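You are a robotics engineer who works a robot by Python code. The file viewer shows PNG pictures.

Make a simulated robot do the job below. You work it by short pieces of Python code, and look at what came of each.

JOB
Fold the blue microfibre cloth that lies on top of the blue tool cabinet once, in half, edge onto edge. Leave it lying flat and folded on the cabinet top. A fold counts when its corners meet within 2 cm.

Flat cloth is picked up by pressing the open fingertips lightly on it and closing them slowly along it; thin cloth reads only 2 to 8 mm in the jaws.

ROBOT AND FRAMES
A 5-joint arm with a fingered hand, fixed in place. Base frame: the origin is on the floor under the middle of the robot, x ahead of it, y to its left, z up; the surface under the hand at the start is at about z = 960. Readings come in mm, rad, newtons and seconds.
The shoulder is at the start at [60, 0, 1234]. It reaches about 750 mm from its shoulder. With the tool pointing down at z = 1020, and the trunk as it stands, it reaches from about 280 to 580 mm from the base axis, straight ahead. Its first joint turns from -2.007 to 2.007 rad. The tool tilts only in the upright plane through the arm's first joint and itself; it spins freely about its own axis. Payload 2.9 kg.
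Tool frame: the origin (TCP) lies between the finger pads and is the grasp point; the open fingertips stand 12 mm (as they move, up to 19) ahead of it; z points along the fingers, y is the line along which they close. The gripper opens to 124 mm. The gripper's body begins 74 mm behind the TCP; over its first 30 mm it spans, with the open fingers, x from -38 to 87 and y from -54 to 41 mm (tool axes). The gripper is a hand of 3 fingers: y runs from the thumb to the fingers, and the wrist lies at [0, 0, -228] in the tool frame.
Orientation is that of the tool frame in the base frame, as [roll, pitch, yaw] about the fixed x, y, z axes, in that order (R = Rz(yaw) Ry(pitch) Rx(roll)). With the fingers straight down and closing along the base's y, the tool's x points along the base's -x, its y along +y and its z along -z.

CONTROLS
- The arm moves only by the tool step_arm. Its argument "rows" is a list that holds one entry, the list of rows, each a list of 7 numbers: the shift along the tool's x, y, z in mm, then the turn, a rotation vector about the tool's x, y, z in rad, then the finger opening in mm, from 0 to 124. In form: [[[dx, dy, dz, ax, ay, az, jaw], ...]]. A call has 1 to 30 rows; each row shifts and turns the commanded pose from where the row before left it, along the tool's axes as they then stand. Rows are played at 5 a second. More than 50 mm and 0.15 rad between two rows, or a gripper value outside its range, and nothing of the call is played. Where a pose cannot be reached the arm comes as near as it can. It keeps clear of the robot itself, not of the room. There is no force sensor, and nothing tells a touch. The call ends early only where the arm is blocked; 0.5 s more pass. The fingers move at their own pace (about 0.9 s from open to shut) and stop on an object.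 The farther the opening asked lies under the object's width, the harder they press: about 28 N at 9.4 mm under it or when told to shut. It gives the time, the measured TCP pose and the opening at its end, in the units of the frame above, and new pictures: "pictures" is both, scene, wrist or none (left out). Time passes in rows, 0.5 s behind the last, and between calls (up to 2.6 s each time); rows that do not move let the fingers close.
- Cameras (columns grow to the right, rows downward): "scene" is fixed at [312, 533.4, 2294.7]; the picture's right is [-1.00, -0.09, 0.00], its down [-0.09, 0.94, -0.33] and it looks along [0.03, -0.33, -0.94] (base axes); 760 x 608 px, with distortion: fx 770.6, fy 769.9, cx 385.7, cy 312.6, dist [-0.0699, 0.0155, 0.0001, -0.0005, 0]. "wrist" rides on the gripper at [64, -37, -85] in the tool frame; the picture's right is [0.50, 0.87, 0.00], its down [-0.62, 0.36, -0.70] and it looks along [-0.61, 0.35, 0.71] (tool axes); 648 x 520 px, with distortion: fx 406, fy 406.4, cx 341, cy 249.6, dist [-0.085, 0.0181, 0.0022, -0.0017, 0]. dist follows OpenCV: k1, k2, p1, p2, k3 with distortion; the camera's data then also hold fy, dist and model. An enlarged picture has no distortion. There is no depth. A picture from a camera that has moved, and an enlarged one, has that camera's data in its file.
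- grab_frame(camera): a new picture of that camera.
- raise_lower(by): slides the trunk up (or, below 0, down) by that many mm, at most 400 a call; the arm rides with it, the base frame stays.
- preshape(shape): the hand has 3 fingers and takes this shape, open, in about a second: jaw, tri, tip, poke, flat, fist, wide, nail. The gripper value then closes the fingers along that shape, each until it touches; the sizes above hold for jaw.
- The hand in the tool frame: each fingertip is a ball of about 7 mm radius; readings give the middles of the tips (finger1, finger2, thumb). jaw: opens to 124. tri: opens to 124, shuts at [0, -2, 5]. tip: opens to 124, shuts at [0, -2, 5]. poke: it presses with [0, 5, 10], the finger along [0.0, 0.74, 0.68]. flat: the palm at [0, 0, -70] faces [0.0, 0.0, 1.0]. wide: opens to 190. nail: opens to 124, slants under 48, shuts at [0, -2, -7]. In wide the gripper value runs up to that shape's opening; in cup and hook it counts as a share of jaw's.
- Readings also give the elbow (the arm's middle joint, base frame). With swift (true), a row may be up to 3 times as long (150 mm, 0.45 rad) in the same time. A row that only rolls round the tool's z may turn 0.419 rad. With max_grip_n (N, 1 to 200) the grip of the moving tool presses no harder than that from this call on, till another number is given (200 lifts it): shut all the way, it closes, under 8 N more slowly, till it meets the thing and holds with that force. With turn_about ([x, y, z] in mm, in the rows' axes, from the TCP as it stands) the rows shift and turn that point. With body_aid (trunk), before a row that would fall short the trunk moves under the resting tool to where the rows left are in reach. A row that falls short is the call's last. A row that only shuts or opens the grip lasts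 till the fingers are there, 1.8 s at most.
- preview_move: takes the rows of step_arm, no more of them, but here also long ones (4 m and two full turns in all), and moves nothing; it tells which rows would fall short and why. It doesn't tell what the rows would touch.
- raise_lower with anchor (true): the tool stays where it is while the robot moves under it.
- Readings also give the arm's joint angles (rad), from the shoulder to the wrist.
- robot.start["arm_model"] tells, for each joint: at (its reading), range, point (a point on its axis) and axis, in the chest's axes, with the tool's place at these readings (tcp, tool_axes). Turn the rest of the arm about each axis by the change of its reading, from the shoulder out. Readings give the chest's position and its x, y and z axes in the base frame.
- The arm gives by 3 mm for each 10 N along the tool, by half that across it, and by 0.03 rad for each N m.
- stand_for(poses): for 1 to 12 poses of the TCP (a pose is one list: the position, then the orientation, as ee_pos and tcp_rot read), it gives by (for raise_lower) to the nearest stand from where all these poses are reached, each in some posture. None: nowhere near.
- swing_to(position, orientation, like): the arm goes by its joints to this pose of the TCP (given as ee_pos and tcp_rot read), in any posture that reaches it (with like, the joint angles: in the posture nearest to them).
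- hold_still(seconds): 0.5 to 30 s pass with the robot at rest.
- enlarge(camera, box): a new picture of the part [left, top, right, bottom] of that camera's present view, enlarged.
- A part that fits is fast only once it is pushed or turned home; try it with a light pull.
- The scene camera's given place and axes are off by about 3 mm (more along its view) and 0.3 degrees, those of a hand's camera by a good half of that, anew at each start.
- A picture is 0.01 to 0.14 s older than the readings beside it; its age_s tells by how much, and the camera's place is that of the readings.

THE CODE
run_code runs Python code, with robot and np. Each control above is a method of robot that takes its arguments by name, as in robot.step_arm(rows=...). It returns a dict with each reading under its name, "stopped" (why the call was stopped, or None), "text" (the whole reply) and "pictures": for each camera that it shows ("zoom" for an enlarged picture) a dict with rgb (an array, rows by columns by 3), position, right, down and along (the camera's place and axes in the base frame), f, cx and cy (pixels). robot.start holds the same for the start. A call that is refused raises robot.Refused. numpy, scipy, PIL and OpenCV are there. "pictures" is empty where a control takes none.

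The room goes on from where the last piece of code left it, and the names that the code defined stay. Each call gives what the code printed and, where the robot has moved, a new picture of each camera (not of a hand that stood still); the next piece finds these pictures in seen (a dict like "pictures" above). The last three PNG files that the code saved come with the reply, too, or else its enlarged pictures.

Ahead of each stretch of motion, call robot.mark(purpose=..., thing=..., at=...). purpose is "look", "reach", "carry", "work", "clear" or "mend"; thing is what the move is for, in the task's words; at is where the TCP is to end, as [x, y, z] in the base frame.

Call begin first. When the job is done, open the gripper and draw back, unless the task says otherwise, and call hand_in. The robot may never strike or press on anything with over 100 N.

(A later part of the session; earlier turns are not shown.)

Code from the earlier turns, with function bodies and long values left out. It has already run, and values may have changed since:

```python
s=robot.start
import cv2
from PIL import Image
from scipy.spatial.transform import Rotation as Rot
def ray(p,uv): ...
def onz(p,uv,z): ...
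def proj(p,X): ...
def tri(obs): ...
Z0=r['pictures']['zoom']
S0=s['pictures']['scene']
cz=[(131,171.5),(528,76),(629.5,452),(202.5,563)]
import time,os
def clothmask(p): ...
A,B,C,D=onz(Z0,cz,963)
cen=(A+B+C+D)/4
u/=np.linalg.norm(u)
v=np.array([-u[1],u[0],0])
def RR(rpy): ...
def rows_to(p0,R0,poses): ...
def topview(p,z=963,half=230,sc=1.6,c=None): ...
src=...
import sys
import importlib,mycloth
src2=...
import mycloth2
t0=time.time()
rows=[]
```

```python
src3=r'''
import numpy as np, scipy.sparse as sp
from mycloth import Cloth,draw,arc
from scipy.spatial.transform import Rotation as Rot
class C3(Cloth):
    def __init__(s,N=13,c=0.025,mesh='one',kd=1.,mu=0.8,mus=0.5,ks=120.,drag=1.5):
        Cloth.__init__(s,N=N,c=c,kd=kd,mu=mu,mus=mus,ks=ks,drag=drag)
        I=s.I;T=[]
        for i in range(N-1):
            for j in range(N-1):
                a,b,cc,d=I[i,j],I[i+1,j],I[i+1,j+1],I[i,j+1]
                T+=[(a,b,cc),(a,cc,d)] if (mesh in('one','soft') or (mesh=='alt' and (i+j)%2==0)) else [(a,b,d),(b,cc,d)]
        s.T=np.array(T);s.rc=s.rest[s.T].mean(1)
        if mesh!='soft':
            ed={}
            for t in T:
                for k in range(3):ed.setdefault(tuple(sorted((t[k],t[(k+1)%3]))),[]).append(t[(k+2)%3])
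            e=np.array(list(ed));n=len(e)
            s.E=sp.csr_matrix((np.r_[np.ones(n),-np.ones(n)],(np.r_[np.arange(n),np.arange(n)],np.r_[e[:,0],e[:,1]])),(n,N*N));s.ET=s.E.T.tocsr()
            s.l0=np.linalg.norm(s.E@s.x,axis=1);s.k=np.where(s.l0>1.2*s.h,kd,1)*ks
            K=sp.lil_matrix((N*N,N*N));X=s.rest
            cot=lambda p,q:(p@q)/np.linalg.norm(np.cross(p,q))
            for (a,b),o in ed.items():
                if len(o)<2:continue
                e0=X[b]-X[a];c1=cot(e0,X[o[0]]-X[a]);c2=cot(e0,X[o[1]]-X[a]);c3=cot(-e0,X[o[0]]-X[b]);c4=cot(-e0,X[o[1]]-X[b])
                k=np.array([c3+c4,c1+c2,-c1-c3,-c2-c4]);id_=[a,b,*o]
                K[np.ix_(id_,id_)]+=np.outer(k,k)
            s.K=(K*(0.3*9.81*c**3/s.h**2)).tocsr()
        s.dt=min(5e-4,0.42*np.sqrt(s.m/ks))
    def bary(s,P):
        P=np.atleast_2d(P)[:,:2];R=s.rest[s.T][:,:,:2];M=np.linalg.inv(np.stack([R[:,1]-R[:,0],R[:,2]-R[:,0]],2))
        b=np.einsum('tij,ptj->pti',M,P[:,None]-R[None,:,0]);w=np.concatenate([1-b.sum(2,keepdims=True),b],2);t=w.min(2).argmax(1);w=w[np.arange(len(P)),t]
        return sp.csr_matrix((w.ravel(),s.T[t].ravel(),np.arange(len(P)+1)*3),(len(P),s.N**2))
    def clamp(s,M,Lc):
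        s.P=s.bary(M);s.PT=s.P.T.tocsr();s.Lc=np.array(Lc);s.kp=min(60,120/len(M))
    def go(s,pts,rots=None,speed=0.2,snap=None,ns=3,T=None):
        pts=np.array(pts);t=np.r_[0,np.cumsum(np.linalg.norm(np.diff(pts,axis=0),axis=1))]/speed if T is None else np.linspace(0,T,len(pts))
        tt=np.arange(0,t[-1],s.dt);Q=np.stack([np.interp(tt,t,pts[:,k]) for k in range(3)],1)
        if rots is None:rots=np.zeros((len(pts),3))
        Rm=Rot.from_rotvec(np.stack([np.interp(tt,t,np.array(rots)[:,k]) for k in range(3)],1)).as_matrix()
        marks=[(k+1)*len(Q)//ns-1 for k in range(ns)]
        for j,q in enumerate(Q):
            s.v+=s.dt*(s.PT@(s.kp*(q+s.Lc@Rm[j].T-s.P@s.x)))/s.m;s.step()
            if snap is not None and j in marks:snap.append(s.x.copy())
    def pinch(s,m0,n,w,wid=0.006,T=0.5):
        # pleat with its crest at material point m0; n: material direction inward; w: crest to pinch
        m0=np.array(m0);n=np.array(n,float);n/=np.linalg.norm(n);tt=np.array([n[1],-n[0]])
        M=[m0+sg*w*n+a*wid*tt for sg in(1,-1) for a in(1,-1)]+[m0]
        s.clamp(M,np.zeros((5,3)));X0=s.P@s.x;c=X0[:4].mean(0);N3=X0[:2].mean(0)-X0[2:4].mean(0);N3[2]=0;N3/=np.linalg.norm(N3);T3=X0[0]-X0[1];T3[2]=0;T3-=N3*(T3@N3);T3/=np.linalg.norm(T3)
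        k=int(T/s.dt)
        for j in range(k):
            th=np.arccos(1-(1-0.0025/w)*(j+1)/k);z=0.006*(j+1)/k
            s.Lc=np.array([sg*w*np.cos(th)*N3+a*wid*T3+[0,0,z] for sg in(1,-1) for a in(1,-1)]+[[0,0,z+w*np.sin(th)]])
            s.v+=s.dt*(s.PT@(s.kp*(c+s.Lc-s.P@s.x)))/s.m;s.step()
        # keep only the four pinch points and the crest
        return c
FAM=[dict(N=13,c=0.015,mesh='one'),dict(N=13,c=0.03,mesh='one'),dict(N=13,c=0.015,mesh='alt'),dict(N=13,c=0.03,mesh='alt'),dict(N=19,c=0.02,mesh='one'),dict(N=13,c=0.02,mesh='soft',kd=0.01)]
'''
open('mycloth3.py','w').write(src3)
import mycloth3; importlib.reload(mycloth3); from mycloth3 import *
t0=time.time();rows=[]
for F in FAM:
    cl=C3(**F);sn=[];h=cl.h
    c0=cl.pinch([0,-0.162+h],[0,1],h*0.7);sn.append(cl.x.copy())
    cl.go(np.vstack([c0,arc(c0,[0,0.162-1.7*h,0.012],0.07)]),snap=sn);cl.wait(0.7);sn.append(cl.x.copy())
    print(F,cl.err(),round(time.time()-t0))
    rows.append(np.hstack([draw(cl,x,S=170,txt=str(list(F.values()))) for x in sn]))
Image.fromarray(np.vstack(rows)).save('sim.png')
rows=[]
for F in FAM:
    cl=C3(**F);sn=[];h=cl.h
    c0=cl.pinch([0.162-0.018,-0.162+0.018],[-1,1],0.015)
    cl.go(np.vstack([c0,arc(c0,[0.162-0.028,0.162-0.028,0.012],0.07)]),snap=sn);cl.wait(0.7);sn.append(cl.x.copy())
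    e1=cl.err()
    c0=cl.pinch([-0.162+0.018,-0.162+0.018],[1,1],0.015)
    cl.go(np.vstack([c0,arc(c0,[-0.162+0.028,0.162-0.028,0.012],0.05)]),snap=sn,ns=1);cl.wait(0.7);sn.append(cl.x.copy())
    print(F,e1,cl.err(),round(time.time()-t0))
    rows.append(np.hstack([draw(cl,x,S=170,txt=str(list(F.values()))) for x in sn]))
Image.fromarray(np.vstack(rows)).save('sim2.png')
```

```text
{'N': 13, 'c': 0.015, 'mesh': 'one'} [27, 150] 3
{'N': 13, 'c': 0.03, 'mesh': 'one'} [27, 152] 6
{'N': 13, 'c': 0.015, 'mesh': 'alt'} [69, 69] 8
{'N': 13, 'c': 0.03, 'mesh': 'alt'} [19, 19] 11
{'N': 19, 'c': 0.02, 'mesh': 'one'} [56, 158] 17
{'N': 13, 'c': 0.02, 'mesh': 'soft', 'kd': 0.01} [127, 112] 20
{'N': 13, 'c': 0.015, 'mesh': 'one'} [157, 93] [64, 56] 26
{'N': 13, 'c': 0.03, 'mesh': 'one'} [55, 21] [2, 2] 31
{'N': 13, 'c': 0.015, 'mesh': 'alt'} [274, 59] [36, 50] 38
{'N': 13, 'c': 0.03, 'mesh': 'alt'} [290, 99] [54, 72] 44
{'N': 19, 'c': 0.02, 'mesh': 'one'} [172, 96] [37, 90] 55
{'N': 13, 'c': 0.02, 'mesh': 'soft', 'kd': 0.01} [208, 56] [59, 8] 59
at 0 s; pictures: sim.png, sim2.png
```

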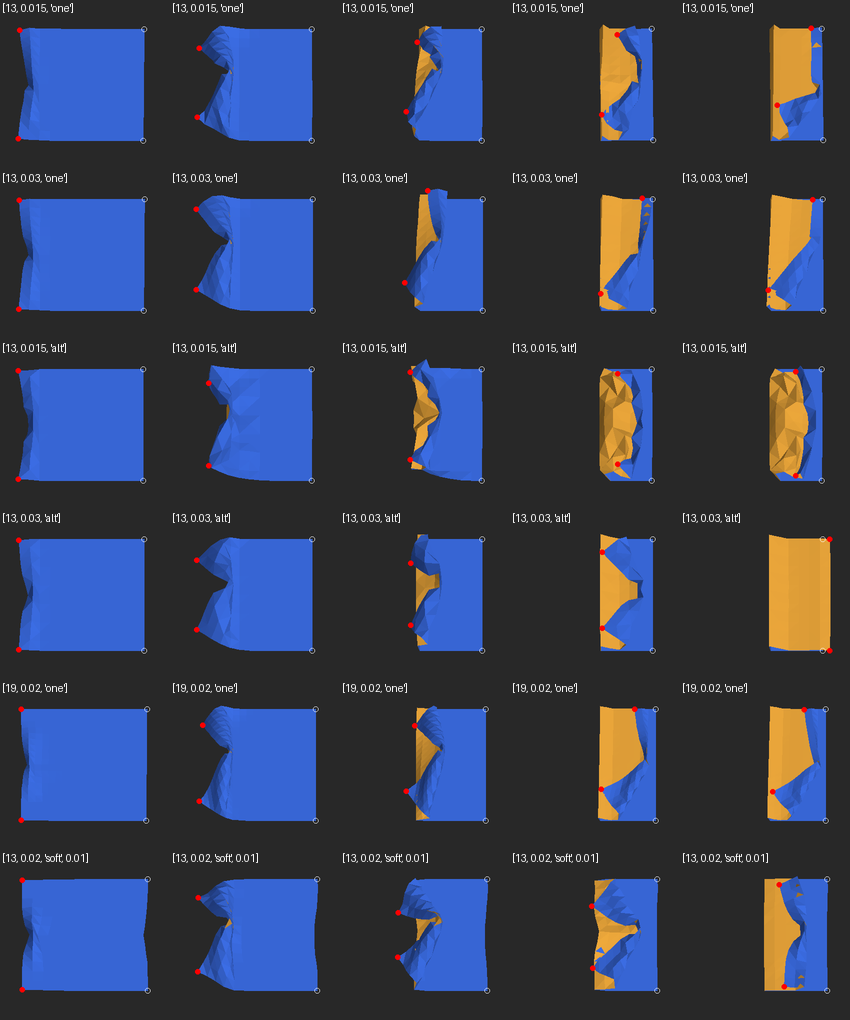

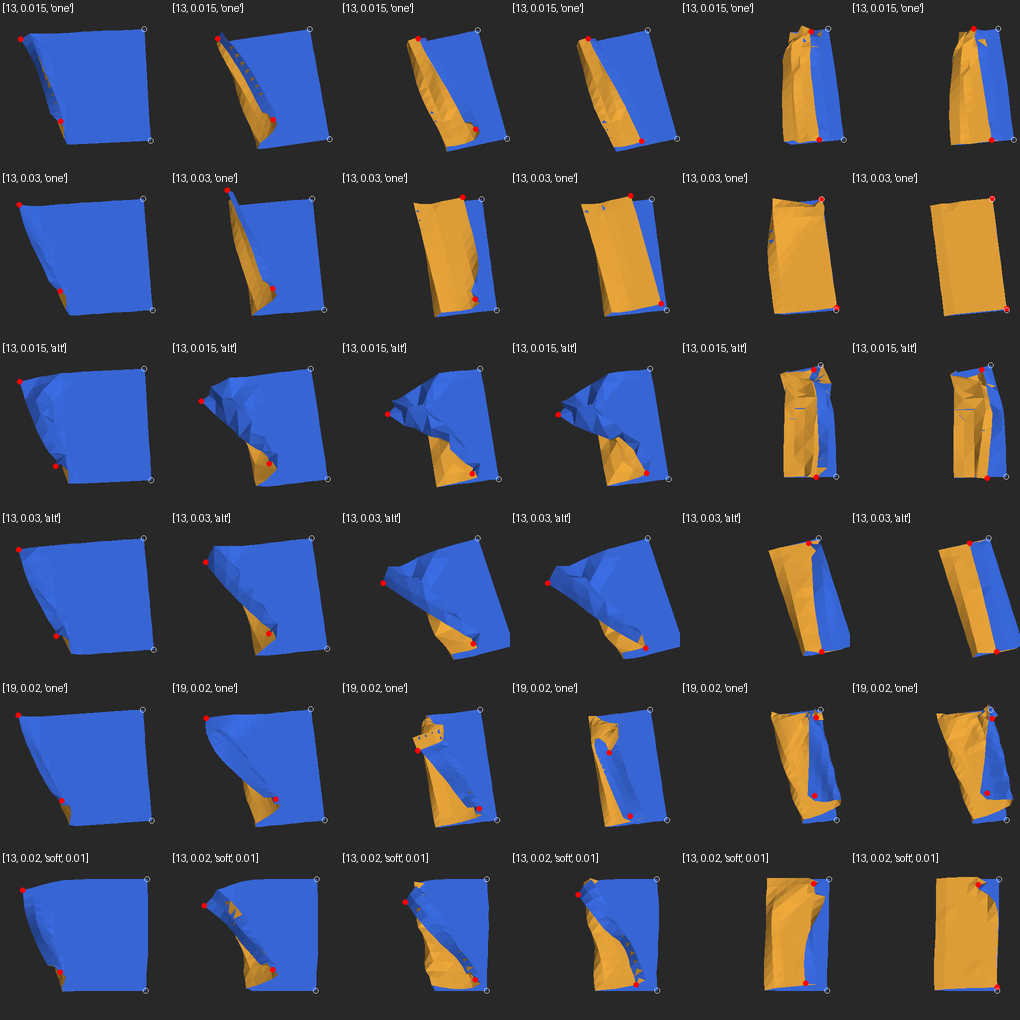

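```python
w1=robot.enlarge(camera='wrist',box=[200,110,320,230])['pictures']['zoom']
w2=robot.enlarge(camera='wrist',box=[220,0,520,310])['pictures']['zoom']
g=cv2.GaussianBlur(w2['rgb'].astype(float).sum(2),(0,0),2)
m=clothmask(w2)>0
Image.fromarray(np.clip((g-np.median(g[m]))*7+128,0,255).astype(np.uint8)).save('shade.png')
Image.fromarray(w1['rgb']).save('w1.png')
w3=robot.enlarge(camera='scene',box=[340,300,460,400])['pictures']['zoom']
Image.fromarray(w3['rgb']).save('w3.png')
```

```text
at 0 s; pictures: shade.png, w1.png, w3.png
```

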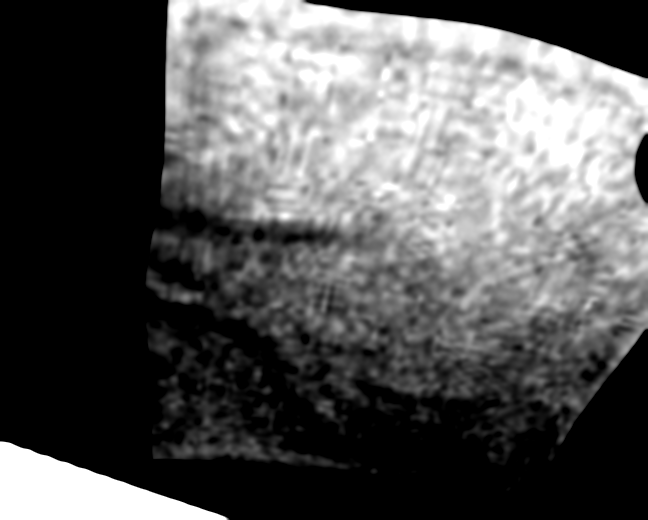

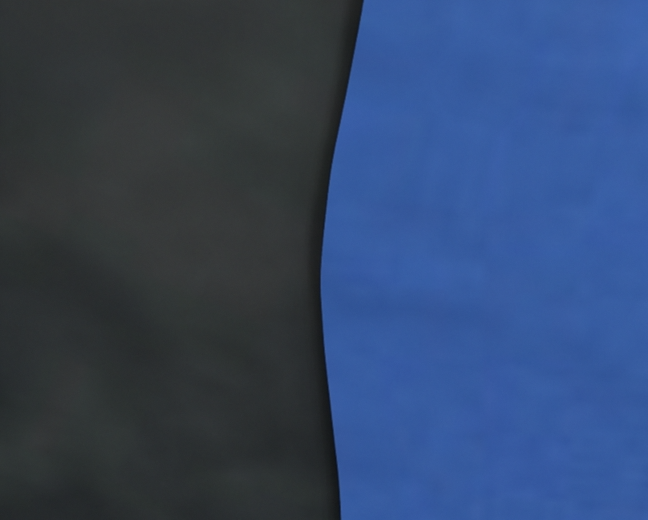

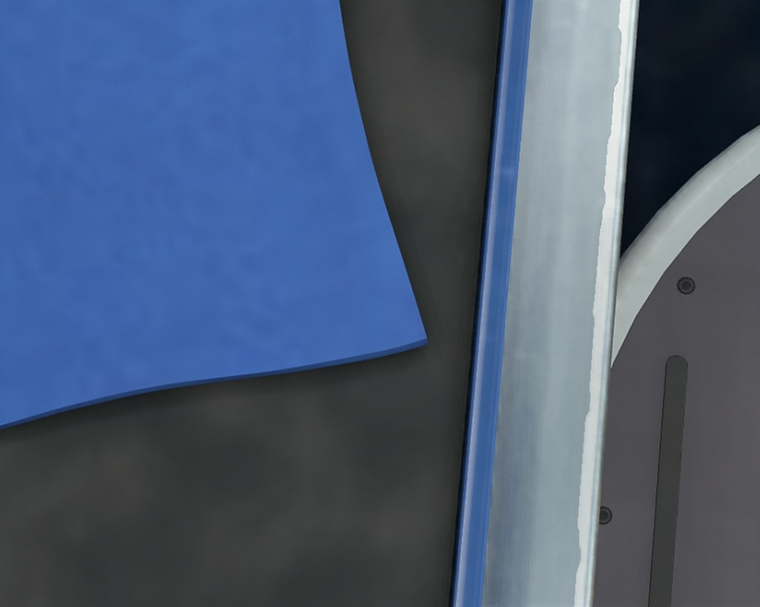

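```python
src4=r'''
from mycloth3 import *
import pickle,sys
def shape_err(cl):
    r=cl.rest;k=r[:,1]<-0.03;a=r[k,:2]*[1,-1];b=cl.x[k,:2]
    k2=np.abs(r[k,0])<0.06;k2&=r[k,1]>-0.1
    U,S,Vt=np.linalg.svd((a-a.mean(0)).T@(b-b.mean(0)));R=U@np.diag([1,np.linalg.det(U@Vt)])@Vt
    return round(1e3*np.linalg.norm((a-a.mean(0))@R+b.mean(0)-b,axis=1).max())
def run(job):
    fi,grip,H,speed=job;cl=C3(**FAM[fi]);h=cl.h
    if grip=='par':c0=cl.pinch([0,-0.162+h],[0,1],h*0.7);din=1.7*h
    elif grip=='perp':c0=cl.pinch([0,-0.162+0.008],[1,0],h*0.7,wid=0.005);din=0.015
    elif grip=='perpin':c0=cl.pinch([0,-0.162+0.025],[1,0],h*0.7,wid=0.005);din=0.03
    elif grip=='pin':cl.clamp([[0,-0.162]],[[0,0,0]]);c0=np.array([0,-0.162,0]);din=0
    cl.go(np.vstack([c0,arc(c0,[0,0.162-din,0.012],H)]),speed=speed);x1=cl.x.copy();cl.wait(0.8)
    return job,shape_err(cl),cl.err(),x1,cl.x.copy()
if __name__=='__main__':
    from multiprocessing import Pool
    jobs=pickle.load(open('jobs.pk','rb'))
    with Pool(2) as p:res=p.map(run,jobs,1)
    pickle.dump(res,open('res.pk','wb'))
'''
open('batch.py','w').write(src4)
import pickle,subprocess
jobs=[(fi,g,H,sp_) for g in('par','perp','pin') for H,sp_ in((0.015,0.25),(0.04,0.25),(0.08,0.25),(0.13,0.25),(0.08,0.7)) for fi in range(6)]
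pickle.dump(jobs,open('jobs.pk','wb'))
t0=time.time()
o=subprocess.run([sys.executable,'batch.py'],capture_output=True,text=True,env={**os.environ,'OMP_NUM_THREADS':'1','OPENBLAS_NUM_THREADS':'1'});print(o.stderr[-1000:],time.time()-t0)
res=pickle.load(open('res.pk','rb'))
for i in range(0,len(res),6):print(res[i][0][1:],[r_[1] for r_ in res[i:i+6]])
cls=[C3(**F) for F in FAM]
Image.fromarray(np.vstack([np.hstack([draw(cls[fi],res[i+fi][4],S=120,txt=str(res[i][0][1:])) for i in range(0,60,6)]) for fi in range(6)])).save('sim.png')
```

```text
154.39760565757751
('par', 0.015, 0.25) [66, 56, 43, 43, 1, 49]
('par', 0.04, 0.25) [98, 43, 76, 43, 119, 89]
('par', 0.08, 0.25) [124, 112, 55, 79, 143, 120]
('par', 0.13, 0.25) [160, 174, 162, 79, 186, 184]
('par', 0.08, 0.7) [130, 43, 103, 43, 89, 102]
('perp', 0.015, 0.25) [146, 58, 156, 112, 91, 90]
('perp', 0.04, 0.25) [77, 55, 111, 45, 23, 52]
('perp', 0.08, 0.25) [122, 76, 96, 105, 130, 87]
('perp', 0.13, 0.25) [157, 166, 96, 27, 164, 97]
('perp', 0.08, 0.7) [62, 70, 109, 63, 130, 87]
('pin', 0.015, 0.25) [91, 0, 74, 0, 96, 110]
('pin', 0.04, 0.25) [74, 0, 64, 0, 0, 1]
('pin', 0.08, 0.25) [102, 0, 102, 0, 0, 1]
('pin', 0.13, 0.25) [140, 157, 141, 141, 172, 1]
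('pin', 0.08, 0.7) [0, 0, 74, 0, 119, 1]
at 0 s; pictures: sim.png
```

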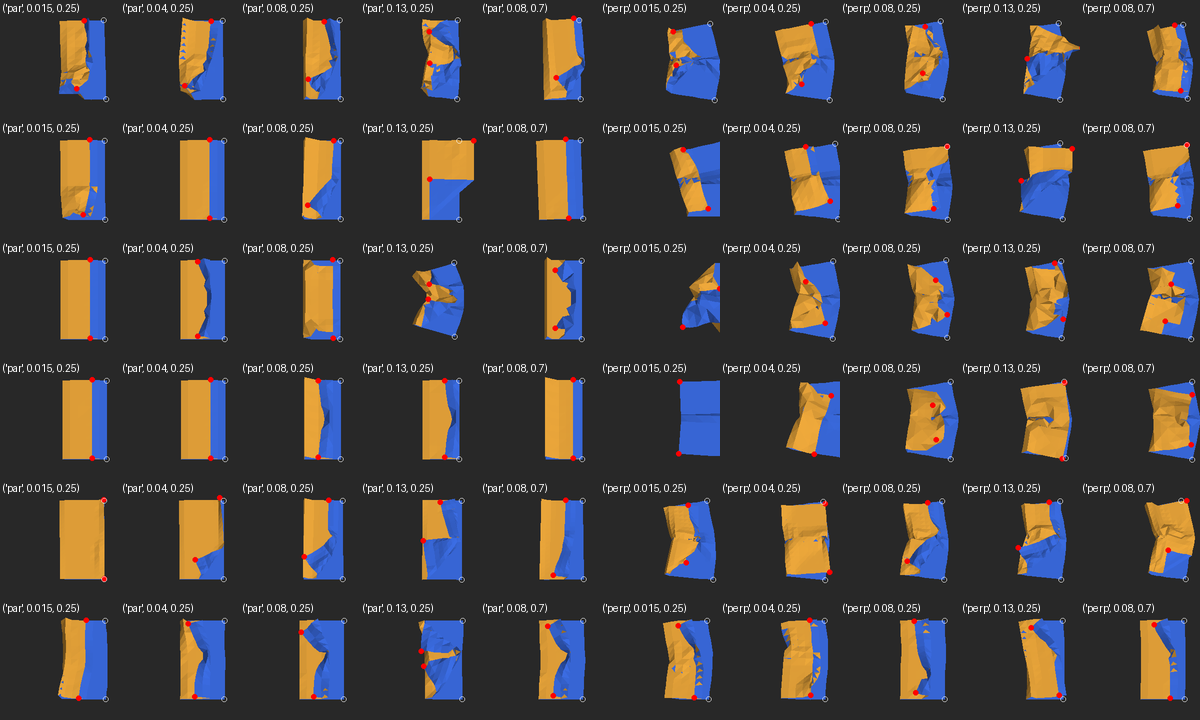

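```python
src5=r'''
from mycloth3 import *
import pickle
def cr(a,b):return np.stack([a[:,1]*b[:,2]-a[:,2]*b[:,1],a[:,2]*b[:,0]-a[:,0]*b[:,2],a[:,0]*b[:,1]-a[:,1]*b[:,0]],1)
def dot(a,b):return np.einsum('...i,...i->...',a,b)
DIRS=np.array([[0,1,0],[.866,-.5,0],[-.866,-.5,0]])
class C4(C3):
    muf=1.3
    def balls(s,st):
        a=st[3];c,sn=np.cos(a),np.sin(a);d=DIRS@np.array([[c,sn,0],[-sn,c,0],[0,0,1]])
        t=st[:3]+d*st[4]+[0,0,0.005];ax=d*.26+[0,0,.966]
        return np.concatenate([t+ax*k for k in(0,0.007,0.014,0.021,0.028)])
    def hand(s,Bc,Bv):
        if not hasattr(s,'an'):s.an=np.zeros((len(Bc),len(s.T),3));s.cn=0
        if s.cn%10==0:
            ce=s.x[s.T].mean(1);s.bi,s.ti=np.nonzero(((Bc[:,None]-ce[None])**2).sum(2)<(0.011+0.76*s.h)**2)
            if len(s.bi):
                w,q=s.closest(Bc[s.bi],s.ti);k=np.linalg.norm(q-Bc[s.bi],axis=1)<0.012;s.bi=s.bi[k];s.ti=s.ti[k]
            a=s.an[s.bi,s.ti];s.an[:]=0;s.an[s.bi,s.ti]=a
        s.cn+=1
        if not len(s.bi):return
        b=Bc[s.bi];w,q=s.closest(b,s.ti);n=q-b;l=np.sqrt(dot(n,n))+1e-9;n/=l[:,None];pen=np.maximum(0.009-l,0);T=s.T[s.ti]
        cnt=np.maximum(np.bincount(s.bi,pen>0,len(Bc)),1)[s.bi];k=s.kc/cnt
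        rv=np.einsum('pk,pki->pi',w,s.v[T])-Bv[s.bi];fn=k*pen
        a=s.an[s.bi,s.ti]+rv*s.dt;a-=n*dot(a,n)[:,None];a*=np.minimum(1,s.muf*pen/(np.sqrt(dot(a,a))+1e-12))[:,None];s.an[s.bi,s.ti]=a
        f=fn[:,None]*n-k[:,None]*a-rv*((pen>0)*0.06*s.m/s.dt/cnt)[:,None]
        np.add.at(s.v,T.ravel(),(w[:,:,None]*f[:,None]).reshape(-1,3)*(s.dt/s.m))
    def closest(s,b,ti):
        P=s.x[s.T[ti]];a=P[:,0];e1=P[:,1]-a;e2=P[:,2]-a;r=b-a
        d11,d12,d22,r1,r2=dot(e1,e1),dot(e1,e2),dot(e2,e2),dot(r,e1),dot(r,e2);den=d11*d22-d12*d12+1e-20
        b1=(d22*r1-d12*r2)/den;b2=(d11*r2-d12*r1)/den;w=np.stack([1-b1-b2,b1,b2],1)
        E=P[:,[1,2,0]]-P;R=b[:,None]-P;t=np.clip(dot(R,E)/dot(E,E),0,1);D=R-t[...,None]*E;j=dot(D,D).argmin(1);i=np.arange(len(b));we=np.zeros_like(w);we[i,j]=1-t[i,j];we[i,(j+1)%3]=t[i,j]
        w=np.where((w.min(1)>=0)[:,None],w,we);return w,np.einsum('pk,pki->pi',w,P)
    def play(s,states,T=None,speed=0.2,snap=None,ns=1):
        s.kc=0.25*s.m/s.dt**2
        S=np.array(states,float);t=np.r_[0,np.cumsum(np.linalg.norm(np.diff(S[:,:3],axis=0),axis=1))]/speed if T is None else np.linspace(0,T,len(S))
        tt=np.arange(0,t[-1],s.dt);Q=np.stack([np.interp(tt,t,S[:,k]) for k in range(5)],1);marks=[(k+1)*len(Q)//ns-1 for k in range(ns)];B0=s.balls(Q[0])
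        for j,q in enumerate(Q):
            B=s.balls(q);s.hand(B,(B-B0)/s.dt);B0=B;s.step()
            if snap is not None and j in marks:snap.append(s.x.copy())
        s.st=S[-1]
def run(job):
    fi,yaw,r0,m,H=job;cl=C4(**FAM[fi]);sn=[];cl.x[:,2]+=2e-4*np.random.RandomState(0).rand(len(cl.x))
    c,s_=np.cos(yaw),np.sin(yaw);dy=(DIRS@np.array([[c,s_,0],[-s_,c,0],[0,0,1]]))[:,1]
    y=-0.162+m-dy.min()*r0;z=0.0005;din=y+0.162+dy.max()*r0
    cl.play([[0,y,0.01,yaw,r0],[0,y,z,yaw,r0]],T=0.15)
    cl.play([[0,y,z,yaw,r0],[0,y,z,yaw,0.0088]],T=0.8,snap=sn)
    p=np.vstack([[0,y,z],arc([0,y,z],[0,0.162-0.6*din,0.008],H,pw=0.7)]);cl.play(np.c_[p,np.full(len(p),yaw),np.full(len(p),0.0088)],snap=sn,ns=3)
    e=cl.st;cl.play([e,e+[0,0.01,0.005,0,0.025],e+[0,0.02,0.06,0,0.04]],T=0.6);cl.wait(0.4);sn.append(cl.x.copy())
    return job,cl.err(),sn
if __name__=='__main__':
    from multiprocessing import Pool
    jobs=pickle.load(open('jobs.pk','rb'))
    with Pool(2) as p:res=p.map(run,jobs,1)
    pickle.dump(res,open('res.pk','wb'))
'''
open('batch2.py','w').write(src5)
def runbatch(jobs,f='batch2.py'):
    pickle.dump(jobs,open('jobs.pk','wb'));t0=time.time()
    o=subprocess.run([sys.executable,f],capture_output=True,text=True,env={**os.environ,'OMP_NUM_THREADS':'1','OPENBLAS_NUM_THREADS':'1'});print(o.stderr[-1000:],time.time()-t0)
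    return pickle.load(open('res.pk','rb'))
jobs=[(fi,yaw,0.038,m,0.035) for fi in (1,4,5) for yaw,m in((0,-0.005),(0,0.008),(np.pi,0.0),(np.pi/2,0.0))]
res=runbatch(jobs)
ims=[np.hstack([draw(cls[j[0]],x,S=130,txt='%d %.1f %.3f'%(j[0],j[1],j[3])) for x in sn]) for j,e,sn in res]
Image.fromarray(np.vstack([np.hstack(ims[i:i+2]) for i in range(0,len(ims),2)])).save('sim.png')
print([e for j,e,sn in res])
```

```text
47.90672755241394
[[324, 324], [324, 324], [324, 324], [324, 324], [324, 324], [324, 324], [324, 324], [324, 324], [324, 324], [323, 324], [324, 324], [324, 324]]
at 0 s; pictures: sim.png
```

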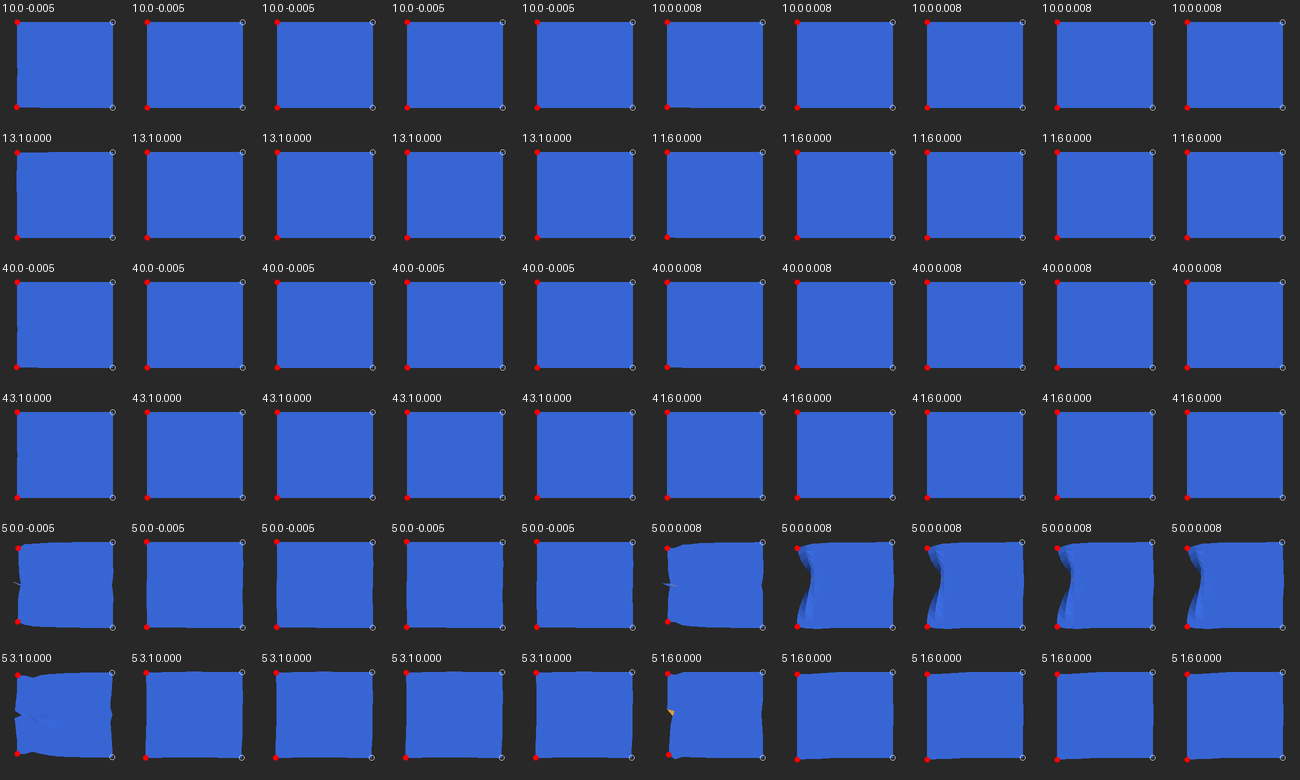

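```python
t=open('mycloth.py').read()
t=t.replace("dn=np.maximum(-(x[:,2]/dt+v[:,2]),0);v[:,2]+=dn","dn=np.where(x[:,2]<0,np.maximum(-0.2*x[:,2]/dt-0.3*v[:,2],0),0);v[:,2]+=dn")
open('mycloth.py','w').write(t)
t=open('batch2.py').read().replace("z=0.0005;","z=-0.002;").replace("muf=1.3","muf=1.8")
open('batch2.py','w').write(t)
res=runbatch(jobs)
ims=[np.hstack([draw(cls[j[0]],x,S=130,txt='%d %.1f %.3f'%(j[0],j[1],j[3])) for x in sn]) for j,e,sn in res]
Image.fromarray(np.vstack([np.hstack(ims[i:i+2]) for i in range(0,len(ims),2)])).save('sim.png')
print([e for j,e,sn in res],[round(1e3*sn[0][:,2].max()) for j,e,sn in res])
```

```text
77.35654544830322
[[63, 174], [8, 210], [43, 289], [123, 163], [34, 120], [102, 134], [179, 212], [108, 57], [55, 54], [139, 60], [209, 163], [55, 106]] [20, 23, 22, 19, 19, 20, 18, 17, 25, 25, 25, 21]
at 0 s; pictures: sim.png
```

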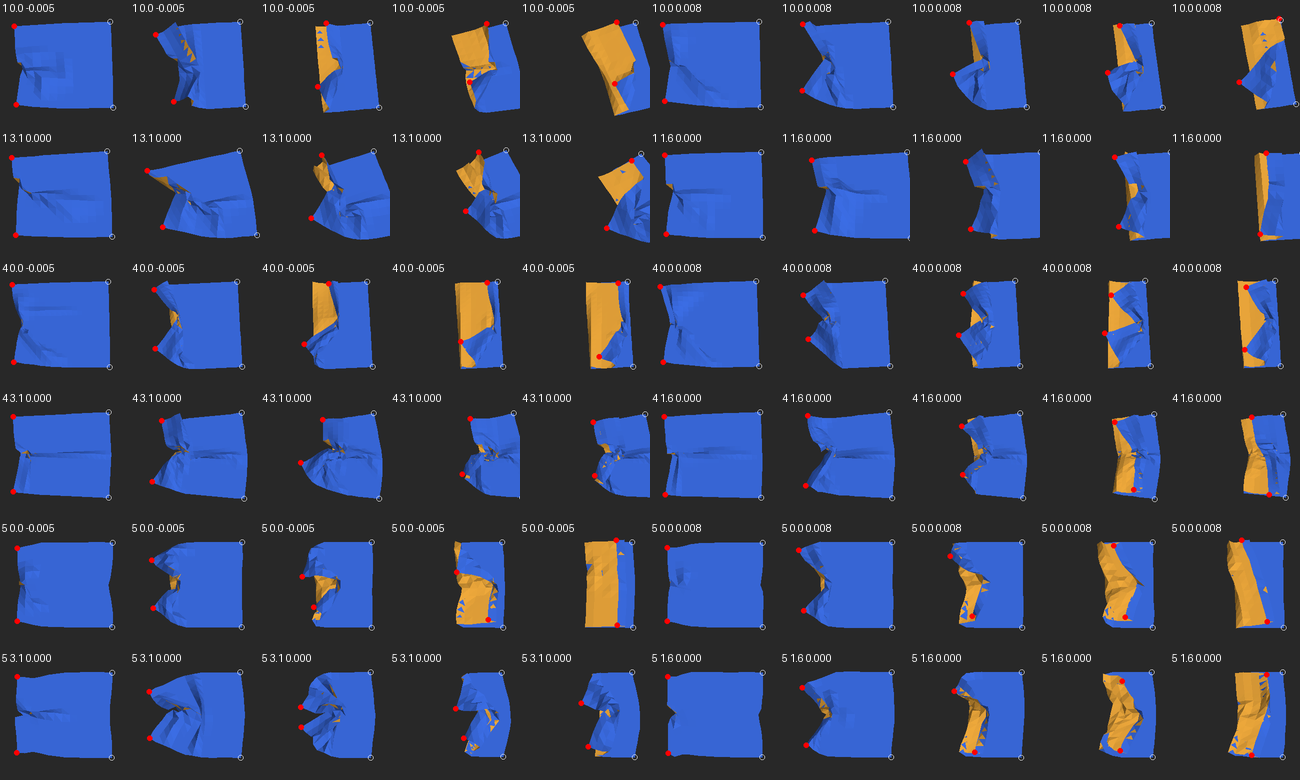

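```python
src6=r'''
from batch2 import *
FAM2=FAM+[dict(N=19,c=0.02,mesh='soft',kd=0.03),dict(N=19,c=0.03,mesh='alt')]
def cdir(cl,sx,sy=-1):
    M=cl.bary([[sx*0.162,sy*0.162],[sx*0.122,sy*0.122]])@cl.x;d=(M[1]-M[0]);d[2]=0
    return M[0],d/np.linalg.norm(d)
def grab(cl,sx,r0,m,sn,z=-0.002):
    p,d=cdir(cl,sx);yaw=np.arctan2(d[1],d[0])-np.pi/2;c=p+d*(m+0.5*r0)
    c2=c+d*0.3*(r0-0.0088)
    cl.play([[c[0],c[1],0.03,yaw,r0],[c[0],c[1],z,yaw,r0]],T=0.2)
    cl.play([[c[0],c[1],z,yaw,r0],[c2[0],c2[1],z,yaw,0.0088]],T=0.7,snap=sn)
def carry(cl,sx,H,inn,back,sn,pw=1.,ns=3,wipe=0.03):
    st=cl.st;q,d=cdir(cl,sx,1);p1=q+d*back;p1[2]=0.008
    y1=np.arctan2(-d[1],-d[0])-np.pi/2;y1=st[3]+(y1-st[3]+np.pi)%(2*np.pi)-np.pi
    p=np.vstack([st[:3],arc(st[:3],p1,H,pw=pw)]);a=np.linspace(0,1,len(p));p[:,0]-=sx*inn*np.sin(np.pi*a)
    cl.play(np.c_[p,st[3]+(y1-st[3])*a,np.full(len(p),0.0088)],snap=sn,ns=ns,speed=0.25)
    e=cl.st;f=np.r_[-d,0,0]
    cl.play([e,e+f*wipe*.3+[0,0,-0.003,0,0.008],e+f*wipe+[0,0,-0.003,0,0.012],e+f*wipe*1.3+[0,0,0.05,0,0.03]],T=0.8);cl.wait(0.4);sn.append(cl.x.copy())
def run2(job):
    fi,sx,H,inn=job;cl=C4(**FAM2[fi]);sn=[];cl.x[:,2]+=2e-4*np.random.RandomState(0).rand(len(cl.x))
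    grab(cl,sx,0.038,0.008,sn);carry(cl,sx,H,inn,0.045,sn);e1=cl.err()
    grab(cl,-sx,0.038,0.008,sn);carry(cl,-sx,0.08,0,0.045,sn,ns=2)
    return job,(e1,cl.err()),sn
if __name__=='__main__':
    from multiprocessing import Pool
    jobs=pickle.load(open('jobs.pk','rb'))
    with Pool(2) as p:res=p.map(run2,jobs,1)
    pickle.dump(res,open('res.pk','wb'))
'''
open('batch3.py','w').write(src6)
import batch3; cls=[C3(**F) for F in batch3.FAM2]
jobs=[(fi,sx,0.12,0.0) for fi,sx in ((1,-1),(1,1),(2,-1),(3,-1),(4,-1),(4,1),(5,-1),(6,-1))]
res=runbatch(jobs,'batch3.py')
def show(res,S=130,f='sim.png'):
    Image.fromarray(np.vstack([np.hstack([draw(cls[j[0]],x,S=S,el=1.35,txt=str(j)) for x in sn]) for j,e,sn in res])).save(f)
    for j,e,sn in res:print(j,e)
show(res)
```

```text
114.57811903953552
(1, -1, 0.12, 0.0) ([324, 324], [1, 76])
(1, 1, 0.12, 0.0) ([1, 76], [96, 96])
(2, -1, 0.12, 0.0) ([324, 324], [324, 324])
(3, -1, 0.12, 0.0) ([324, 324], [324, 324])
(4, -1, 0.12, 0.0) ([64, 227], [45, 46])
(4, 1, 0.12, 0.0) ([13, 58], [53, 50])
(5, -1, 0.12, 0.0) ([297, 324], [138, 55])
(6, -1, 0.12, 0.0) ([25, 259], [13, 15])
at 0 s; pictures: sim.png
```

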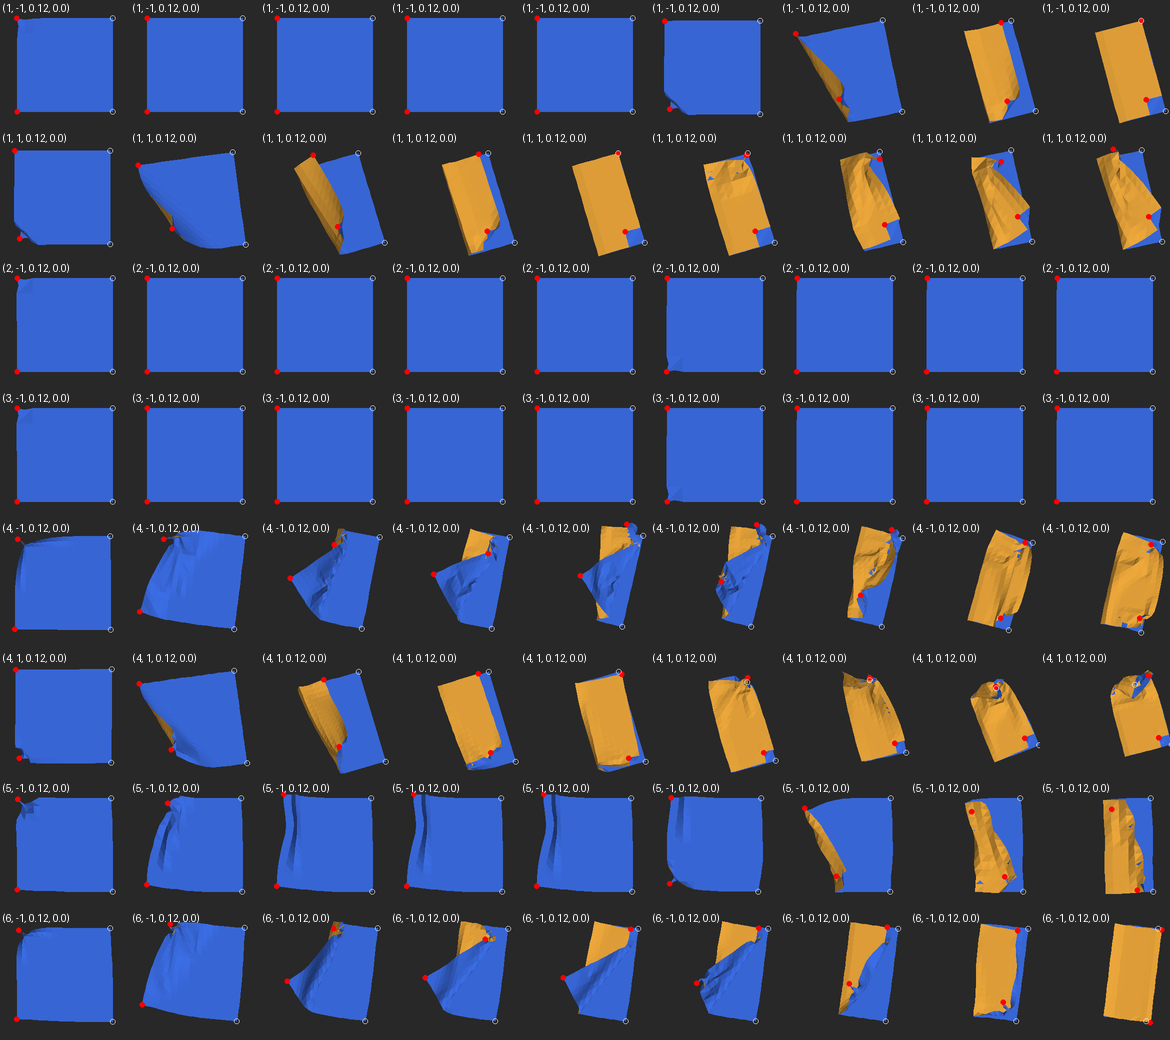

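```python
from scipy.ndimage import map_coordinates,gaussian_filter1d
def edgeprof(p,ts,side):
    # side: (axis along, normal) in cloth axes
    al,nr=side;out=[]
    ch=p['rgb'][...,2].astype(float)
    for t_ in ts:
        ss=np.arange(140,182,0.1);X=cen+al*t_+nr*ss[:,None];uv=proj(p,X)
        if uv.min()<2 or uv[:,0].max()>ch.shape[1]-3 or uv[:,1].max()>ch.shape[0]-3: out.append(np.nan);continue
        y=map_coordinates(ch,uv[:,::-1].T,order=1);g=-gaussian_filter1d(y,3,order=1);k=g.argmax();w=np.maximum(g-0.4*g[k],0)*(np.abs(np.arange(len(g))-k)<12)
        out.append((w*ss).sum()/w.sum())
    return np.array(out)
ts=np.arange(-155,155.1,0.5);prof={}
for name,side in dict(AB=(u,-v),BC=(v,-u),AD=(v,u)).items():
    acc=[]
    for t_ in(-110,-35,35,110):
        c_=proj(S0,cen+side[0]*t_+side[1]*160)[0]
        p=robot.enlarge(camera='scene',box=[int(c_[0]-62),int(c_[1]-50),int(c_[0]+62),int(c_[1]+50)])['pictures']['zoom']
        acc.append(edgeprof(p,ts,side))
    prof[name]=np.nanmean(acc,0)
im=Image.new('RGB',(1300,900),'white');from PIL import ImageDraw;dr=ImageDraw.Draw(im)
for k,(n_,y) in enumerate(prof.items()):
    d=gaussian_filter1d(y,3,order=1)/0.5
    for t_ in range(-150,151,10):dr.line([(650+4*t_,k*300),(650+4*t_,k*300+290)],fill=(225,225,225) if t_%50 else (150,150,150))
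    dr.line([(650+4*a,150+300*k-700*b) for a,b in zip(ts,d) if np.isfinite(b)],fill='black');dr.text((5,300*k),n_,fill='red')
im.save('prof.png')
T=np.mean([topview(robot.enlarge(camera='scene',box=[190,190,420,410])['pictures']['zoom'],half=180,sc=2.2).astype(float) for i in range(8)],0).sum(2)
m=(T>250).astype(float);lo=cv2.GaussianBlur(T*m,(0,0),30)/(cv2.GaussianBlur(m,(0,0),30)+1e-6)
Image.fromarray(np.clip(cv2.GaussianBlur((T-lo)*m,(0,0),4)*13+128,0,255).astype(np.uint8)).save('shade.png')
```

```text
at 0 s; pictures: prof.png, shade.png
```

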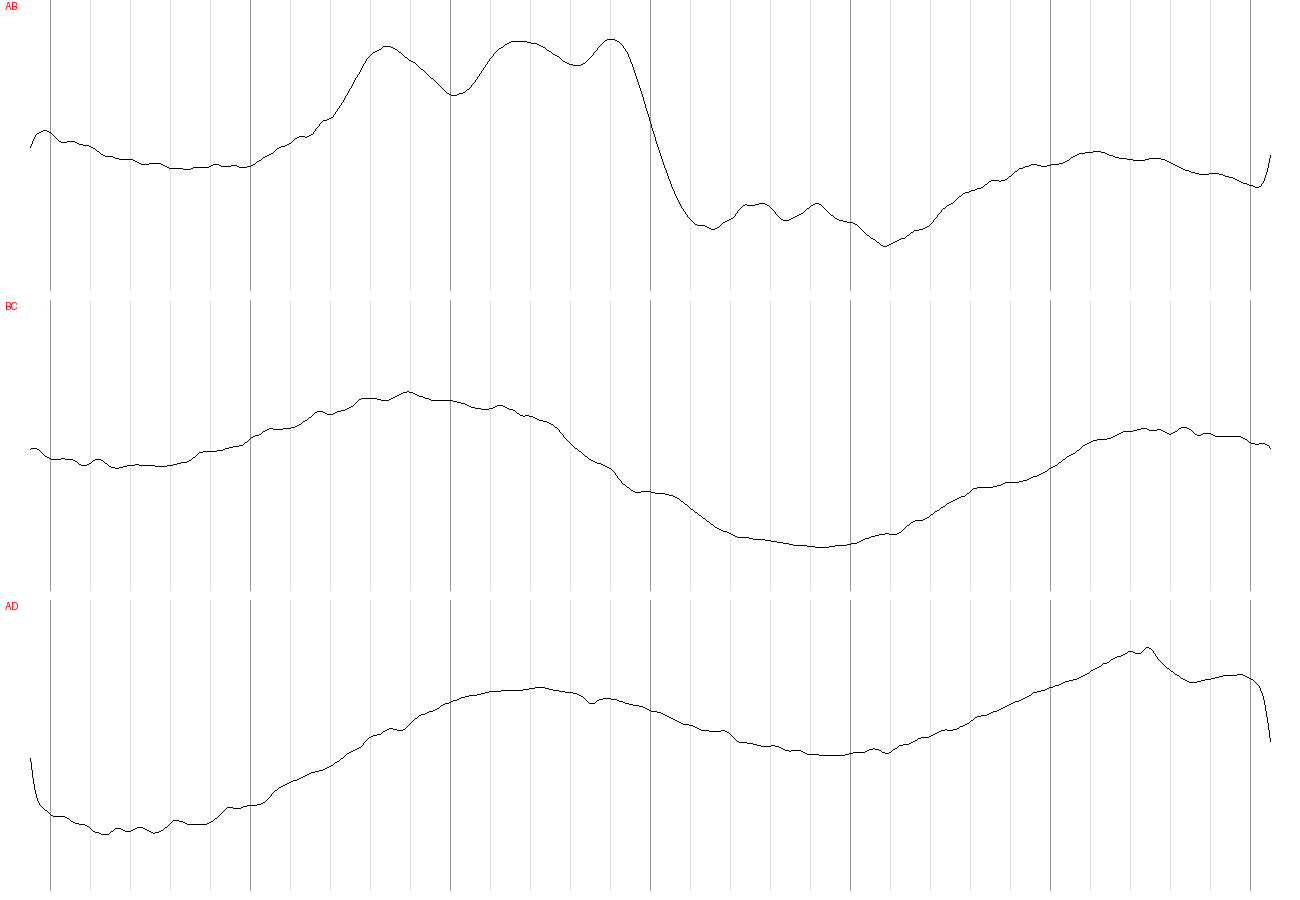

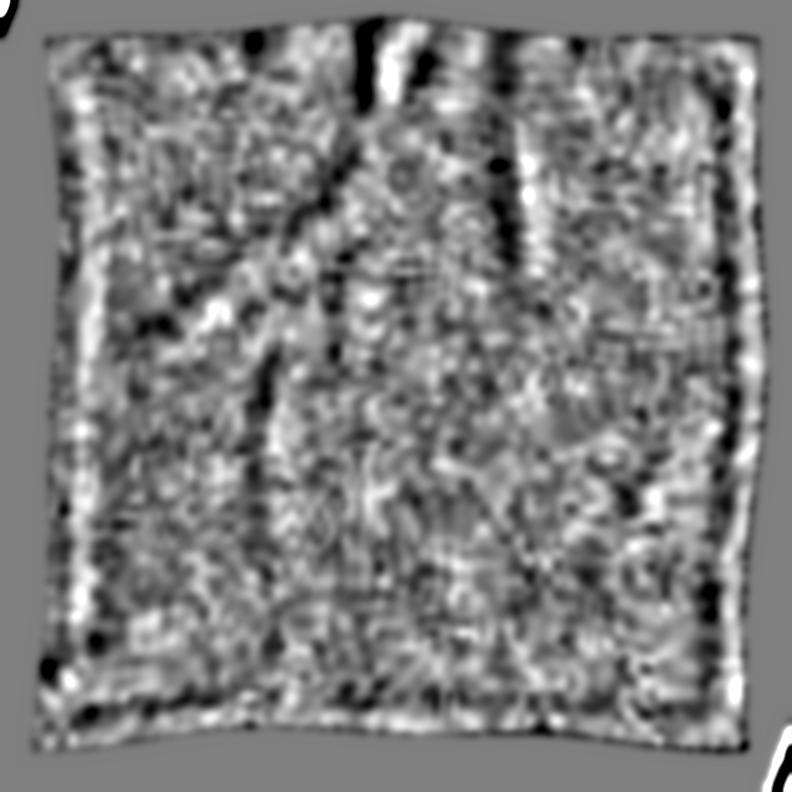

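```python
src7=r'''
from batch3 import *
def grab2(cl,sx,ti,r0,m,sn,z=-0.002,sh=0.0):
    p,d=cdir(cl,sx);yaw=np.arctan2(d[1],d[0])-np.pi/2+(0 if ti else np.pi);c=p+d*(m+(0.5 if ti else 1)*r0)
    c2=c+d*sh*(r0-0.0088)
    cl.play([[c[0],c[1],0.02,yaw,r0],[c[0],c[1],z,yaw,r0]],T=0.12)
    cl.play([[c[0],c[1],z,yaw,r0],[c2[0],c2[1],z,yaw,0.0088]],T=0.6,snap=sn)
def run3(job):
    fi,sx,ti,r0,m=job;cl=C4(**FAM2[fi]);sn=[];cl.x[:,2]+=2e-4*np.random.RandomState(0).rand(len(cl.x))
    grab2(cl,sx,ti,r0,m,sn);e=cl.st;cl.play([e,e+[0,0.02,0.06,0,0]],T=0.35);cl.play([cl.st,cl.st],T=0.1,snap=sn)
    k=cl.x[:,2].argmax()
    return job,(round(1e3*np.linalg.norm(cl.rest[k,:2]-[sx*0.162,-0.162])) if cl.x[k,2]>0.06 else '-'),sn
if __name__=='__main__':
    from multiprocessing import Pool
    jobs=pickle.load(open('jobs.pk','rb'))
    with Pool(2) as p:res=p.map(run3,jobs,1)
    pickle.dump(res,open('res.pk','wb'))
'''
open('batch4.py','w').write(src7)
fs=((1,-1),(1,1),(2,-1),(4,-1),(4,1),(5,-1),(6,-1))
jobs=[(fi,sx,ti,r0,m) for ti,r0,m in ((1,.03,.015),(1,.04,.015),(1,.04,.03),(1,.05,.02),(0,.03,-.0),(0,.04,-.0),(0,.04,.01),(0,.05,0)) for fi,sx in fs]
res=runbatch(jobs,'batch4.py')
for i in range(0,len(res),7):print(res[i][0][2:],[r_[1] for r_ in res[i:i+7]])
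```

```text
115.64170145988464
(1, 0.03, 0.015) ['-', '-', '-', 25, 25, '-', 25]
(1, 0.04, 0.015) ['-', 54, '-', 25, 25, 60, 25]
(1, 0.04, 0.03) [38, 81, 38, 25, 51, 38, 25]
(1, 0.05, 0.02) [38, 38, 38, 51, 0, 60, 51]
(0, 0.03, -0.0) ['-', '-', '-', 25, 25, '-', 0]
(0, 0.04, -0.0) [38, '-', 27, 36, 40, 38, 51]
(0, 0.04, 0.01) ['-', 38, '-', 36, 40, '-', 40]
(0, 0.05, 0) [38, 38, '-', 65, 40, '-', 76]
at 0 s; pictures: none, as the robot has not moved
```

```python
def Rdown(az,tilt=0.,raz=0.):
    # az: azimuth of the thumb's side (-y of the tool); tilt: outward, in the upright plane of azimuth raz
    y=-np.array([np.cos(az),np.sin(az),0]);z=np.array([0,0,-1.]);R=np.stack([np.cross(y,z),y,z],1)
    return Rot.from_rotvec(tilt*np.array([np.sin(raz),-np.cos(raz),0])).as_matrix()@R
dB=(u+v)/np.sqrt(2);azB=np.arctan2(dB[1],dB[0])
cB=B+44*dB
cmd=dict(p=np.array(s['ee_pos'],float),R=RR(s['tcp_rot']))
def go(poses,pictures='both',**k):
    rows=rows_to(cmd['p'],cmd['R'],poses)
    r=robot.step_arm(rows=rows,pictures=pictures,**k)
    cmd['p']=np.array(poses[-1][0],float);cmd['R']=poses[-1][1];cmd['j']=poses[-1][2]
    print(r['text']);print('stopped',r['stopped'],'cmd',cmd['p'],'diff',np.array(r['ee_pos'])-cmd['p'])
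    return r
def prev(poses): print(robot.preview_move(rows=rows_to(cmd['p'],cmd['R'],poses))['text'])
P1=np.array([cB[0],cB[1],1035.]);a0=-np.pi/2;a1=azB-2*np.pi
n=27;w=np.r_[0.35,0.7,np.ones(n-4),0.7,0.35];f=np.cumsum(w)/w.sum()
poses=[(cmd['p']+(P1-cmd['p'])*t,Rdown(a0+(a1-a0)*t),124+(74-124)*min(1,t*1.3)) for t in f]
print((a1-a0)/w.sum(),P1)
pv=robot.preview_move(rows=rows_to(cmd['p'],cmd['R'],poses));print(pv['text'])
if 'every row is in reach' in pv['text']:
    robot.mark(purpose='reach',thing='near right corner of the blue microfibre cloth',at=[float(cB[0]),float(cB[1]),973.])
    r1=go(poses)
```

```text
-0.14221387991678247 [ 434.4 -123.1 1035. ]
every row is in reach
fingertips at the last pose, as now bent (base frame): [[473.0, -180.0, 1031.0], [366.0, -131.0, 1031.0], [462.0, -62.0, 1031.0]]
time_s: 5.9
ee_pos: [435.1, -122.7, 1036.1]
tcp_rot: [-3.142, 0.0, -0.426]
gripper_width: 74.0
shape: jaw
fingertips: [[38.4, 22.2, 4.5], [-38.6, 22.2, 4.7], [0.3, -44.2, 4.6]]
joint angles: [0.321, 0.771, 0.0, 1.707, 0.0, 0.665, 1.677]
elbow: [280.9, -70.4, 1423.2]
joints allow a turn about the tool's z of: [1.222, -4.538]
trunk travel left (down, up): [-775.0, 215.0]
chest position: [0.9, 1.7, 1232.8]
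chest axes: [[1.0, 0.0, -0.0007], [0.0, 1.0, -0.0006], [0.0007, 0.0006, 1.0]]
stopped None cmd [ 434.4 -123.1 1035. ] diff [0.7 0.4 1.1]
at 6 s; pictures: scene, wrist
```

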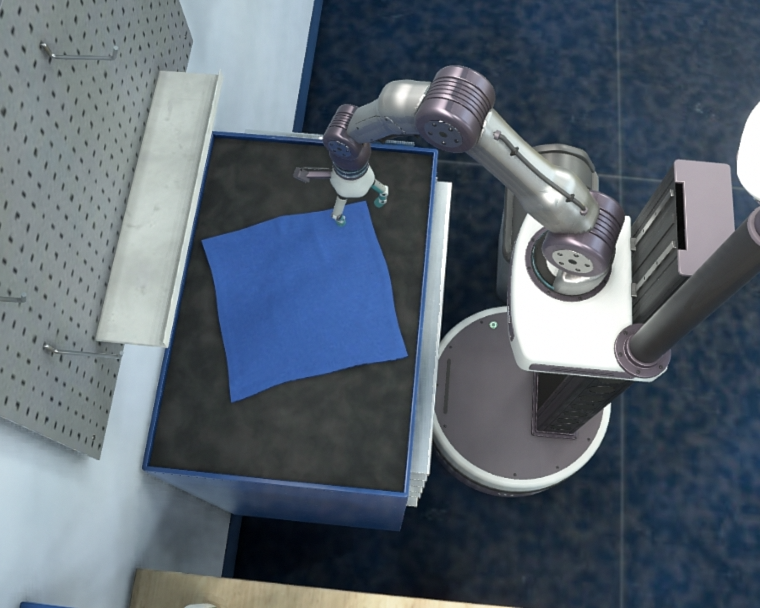

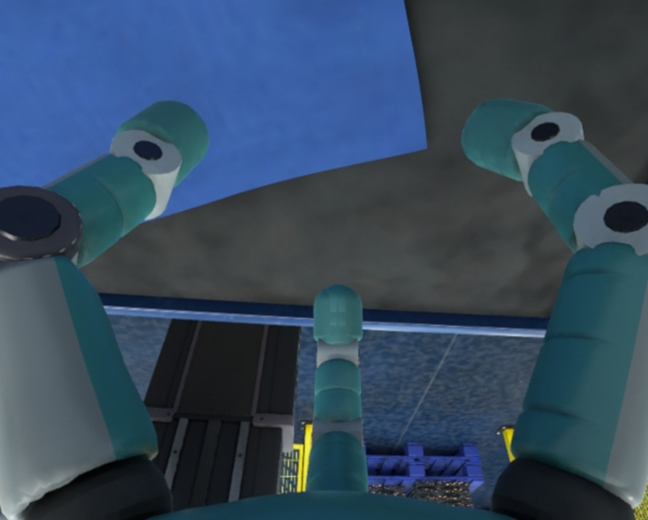

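```python
def tips(r): return np.array(r['ee_pos'])+np.array(r['fingertips'])@RR(r['tcp_rot']).T
def overlay(p,X,rad=7,f='o.png',extra=None):
    im=Image.fromarray(p['rgb']);dr=ImageDraw.Draw(im)
    for x in X:
        q=proj(p,x)[0];rr=p['f']*rad/((x-p['position'])@p['along']);dr.ellipse([*(q-rr),*(q+rr)],outline='red')
    if extra is not None:
        for x in extra:
            q=proj(p,x)[0];dr.ellipse([*(q-2),*(q+2)],outline='yellow')
    im.save(f)
W1=r1['pictures']['wrist']
zw=robot.enlarge(camera='wrist',box=[360,80,540,220])['pictures']['zoom']
zs=robot.enlarge(camera='scene',box=[300,160,420,256])['pictures']['zoom']
overlay(W1,tips(r1),f='o1.png',extra=[B]);overlay(zs,tips(r1),f='o2.png',extra=[B]);overlay(zw,tips(r1),f='o3.png',extra=[B])
print(tri([(W1,(426.5,149.5)),(Z0,cz[1])]))
for z in (958,961,964,967):print(z,onz(W1,[(426.5,149.5)],z))
```

```text
(array([ 416.5, -164. ,  960.1]), [np.float64(0.5972227046052467), np.float64(0.5972227046051294)])
958 [[ 415.6 -164.   958. ]]
961 [[ 417.3 -163.2  961. ]]
964 [[ 419.  -162.3  964. ]]
967 [[ 420.7 -161.4  967. ]]
at 6 s; pictures: o1.png, o2.png, o3.png
```

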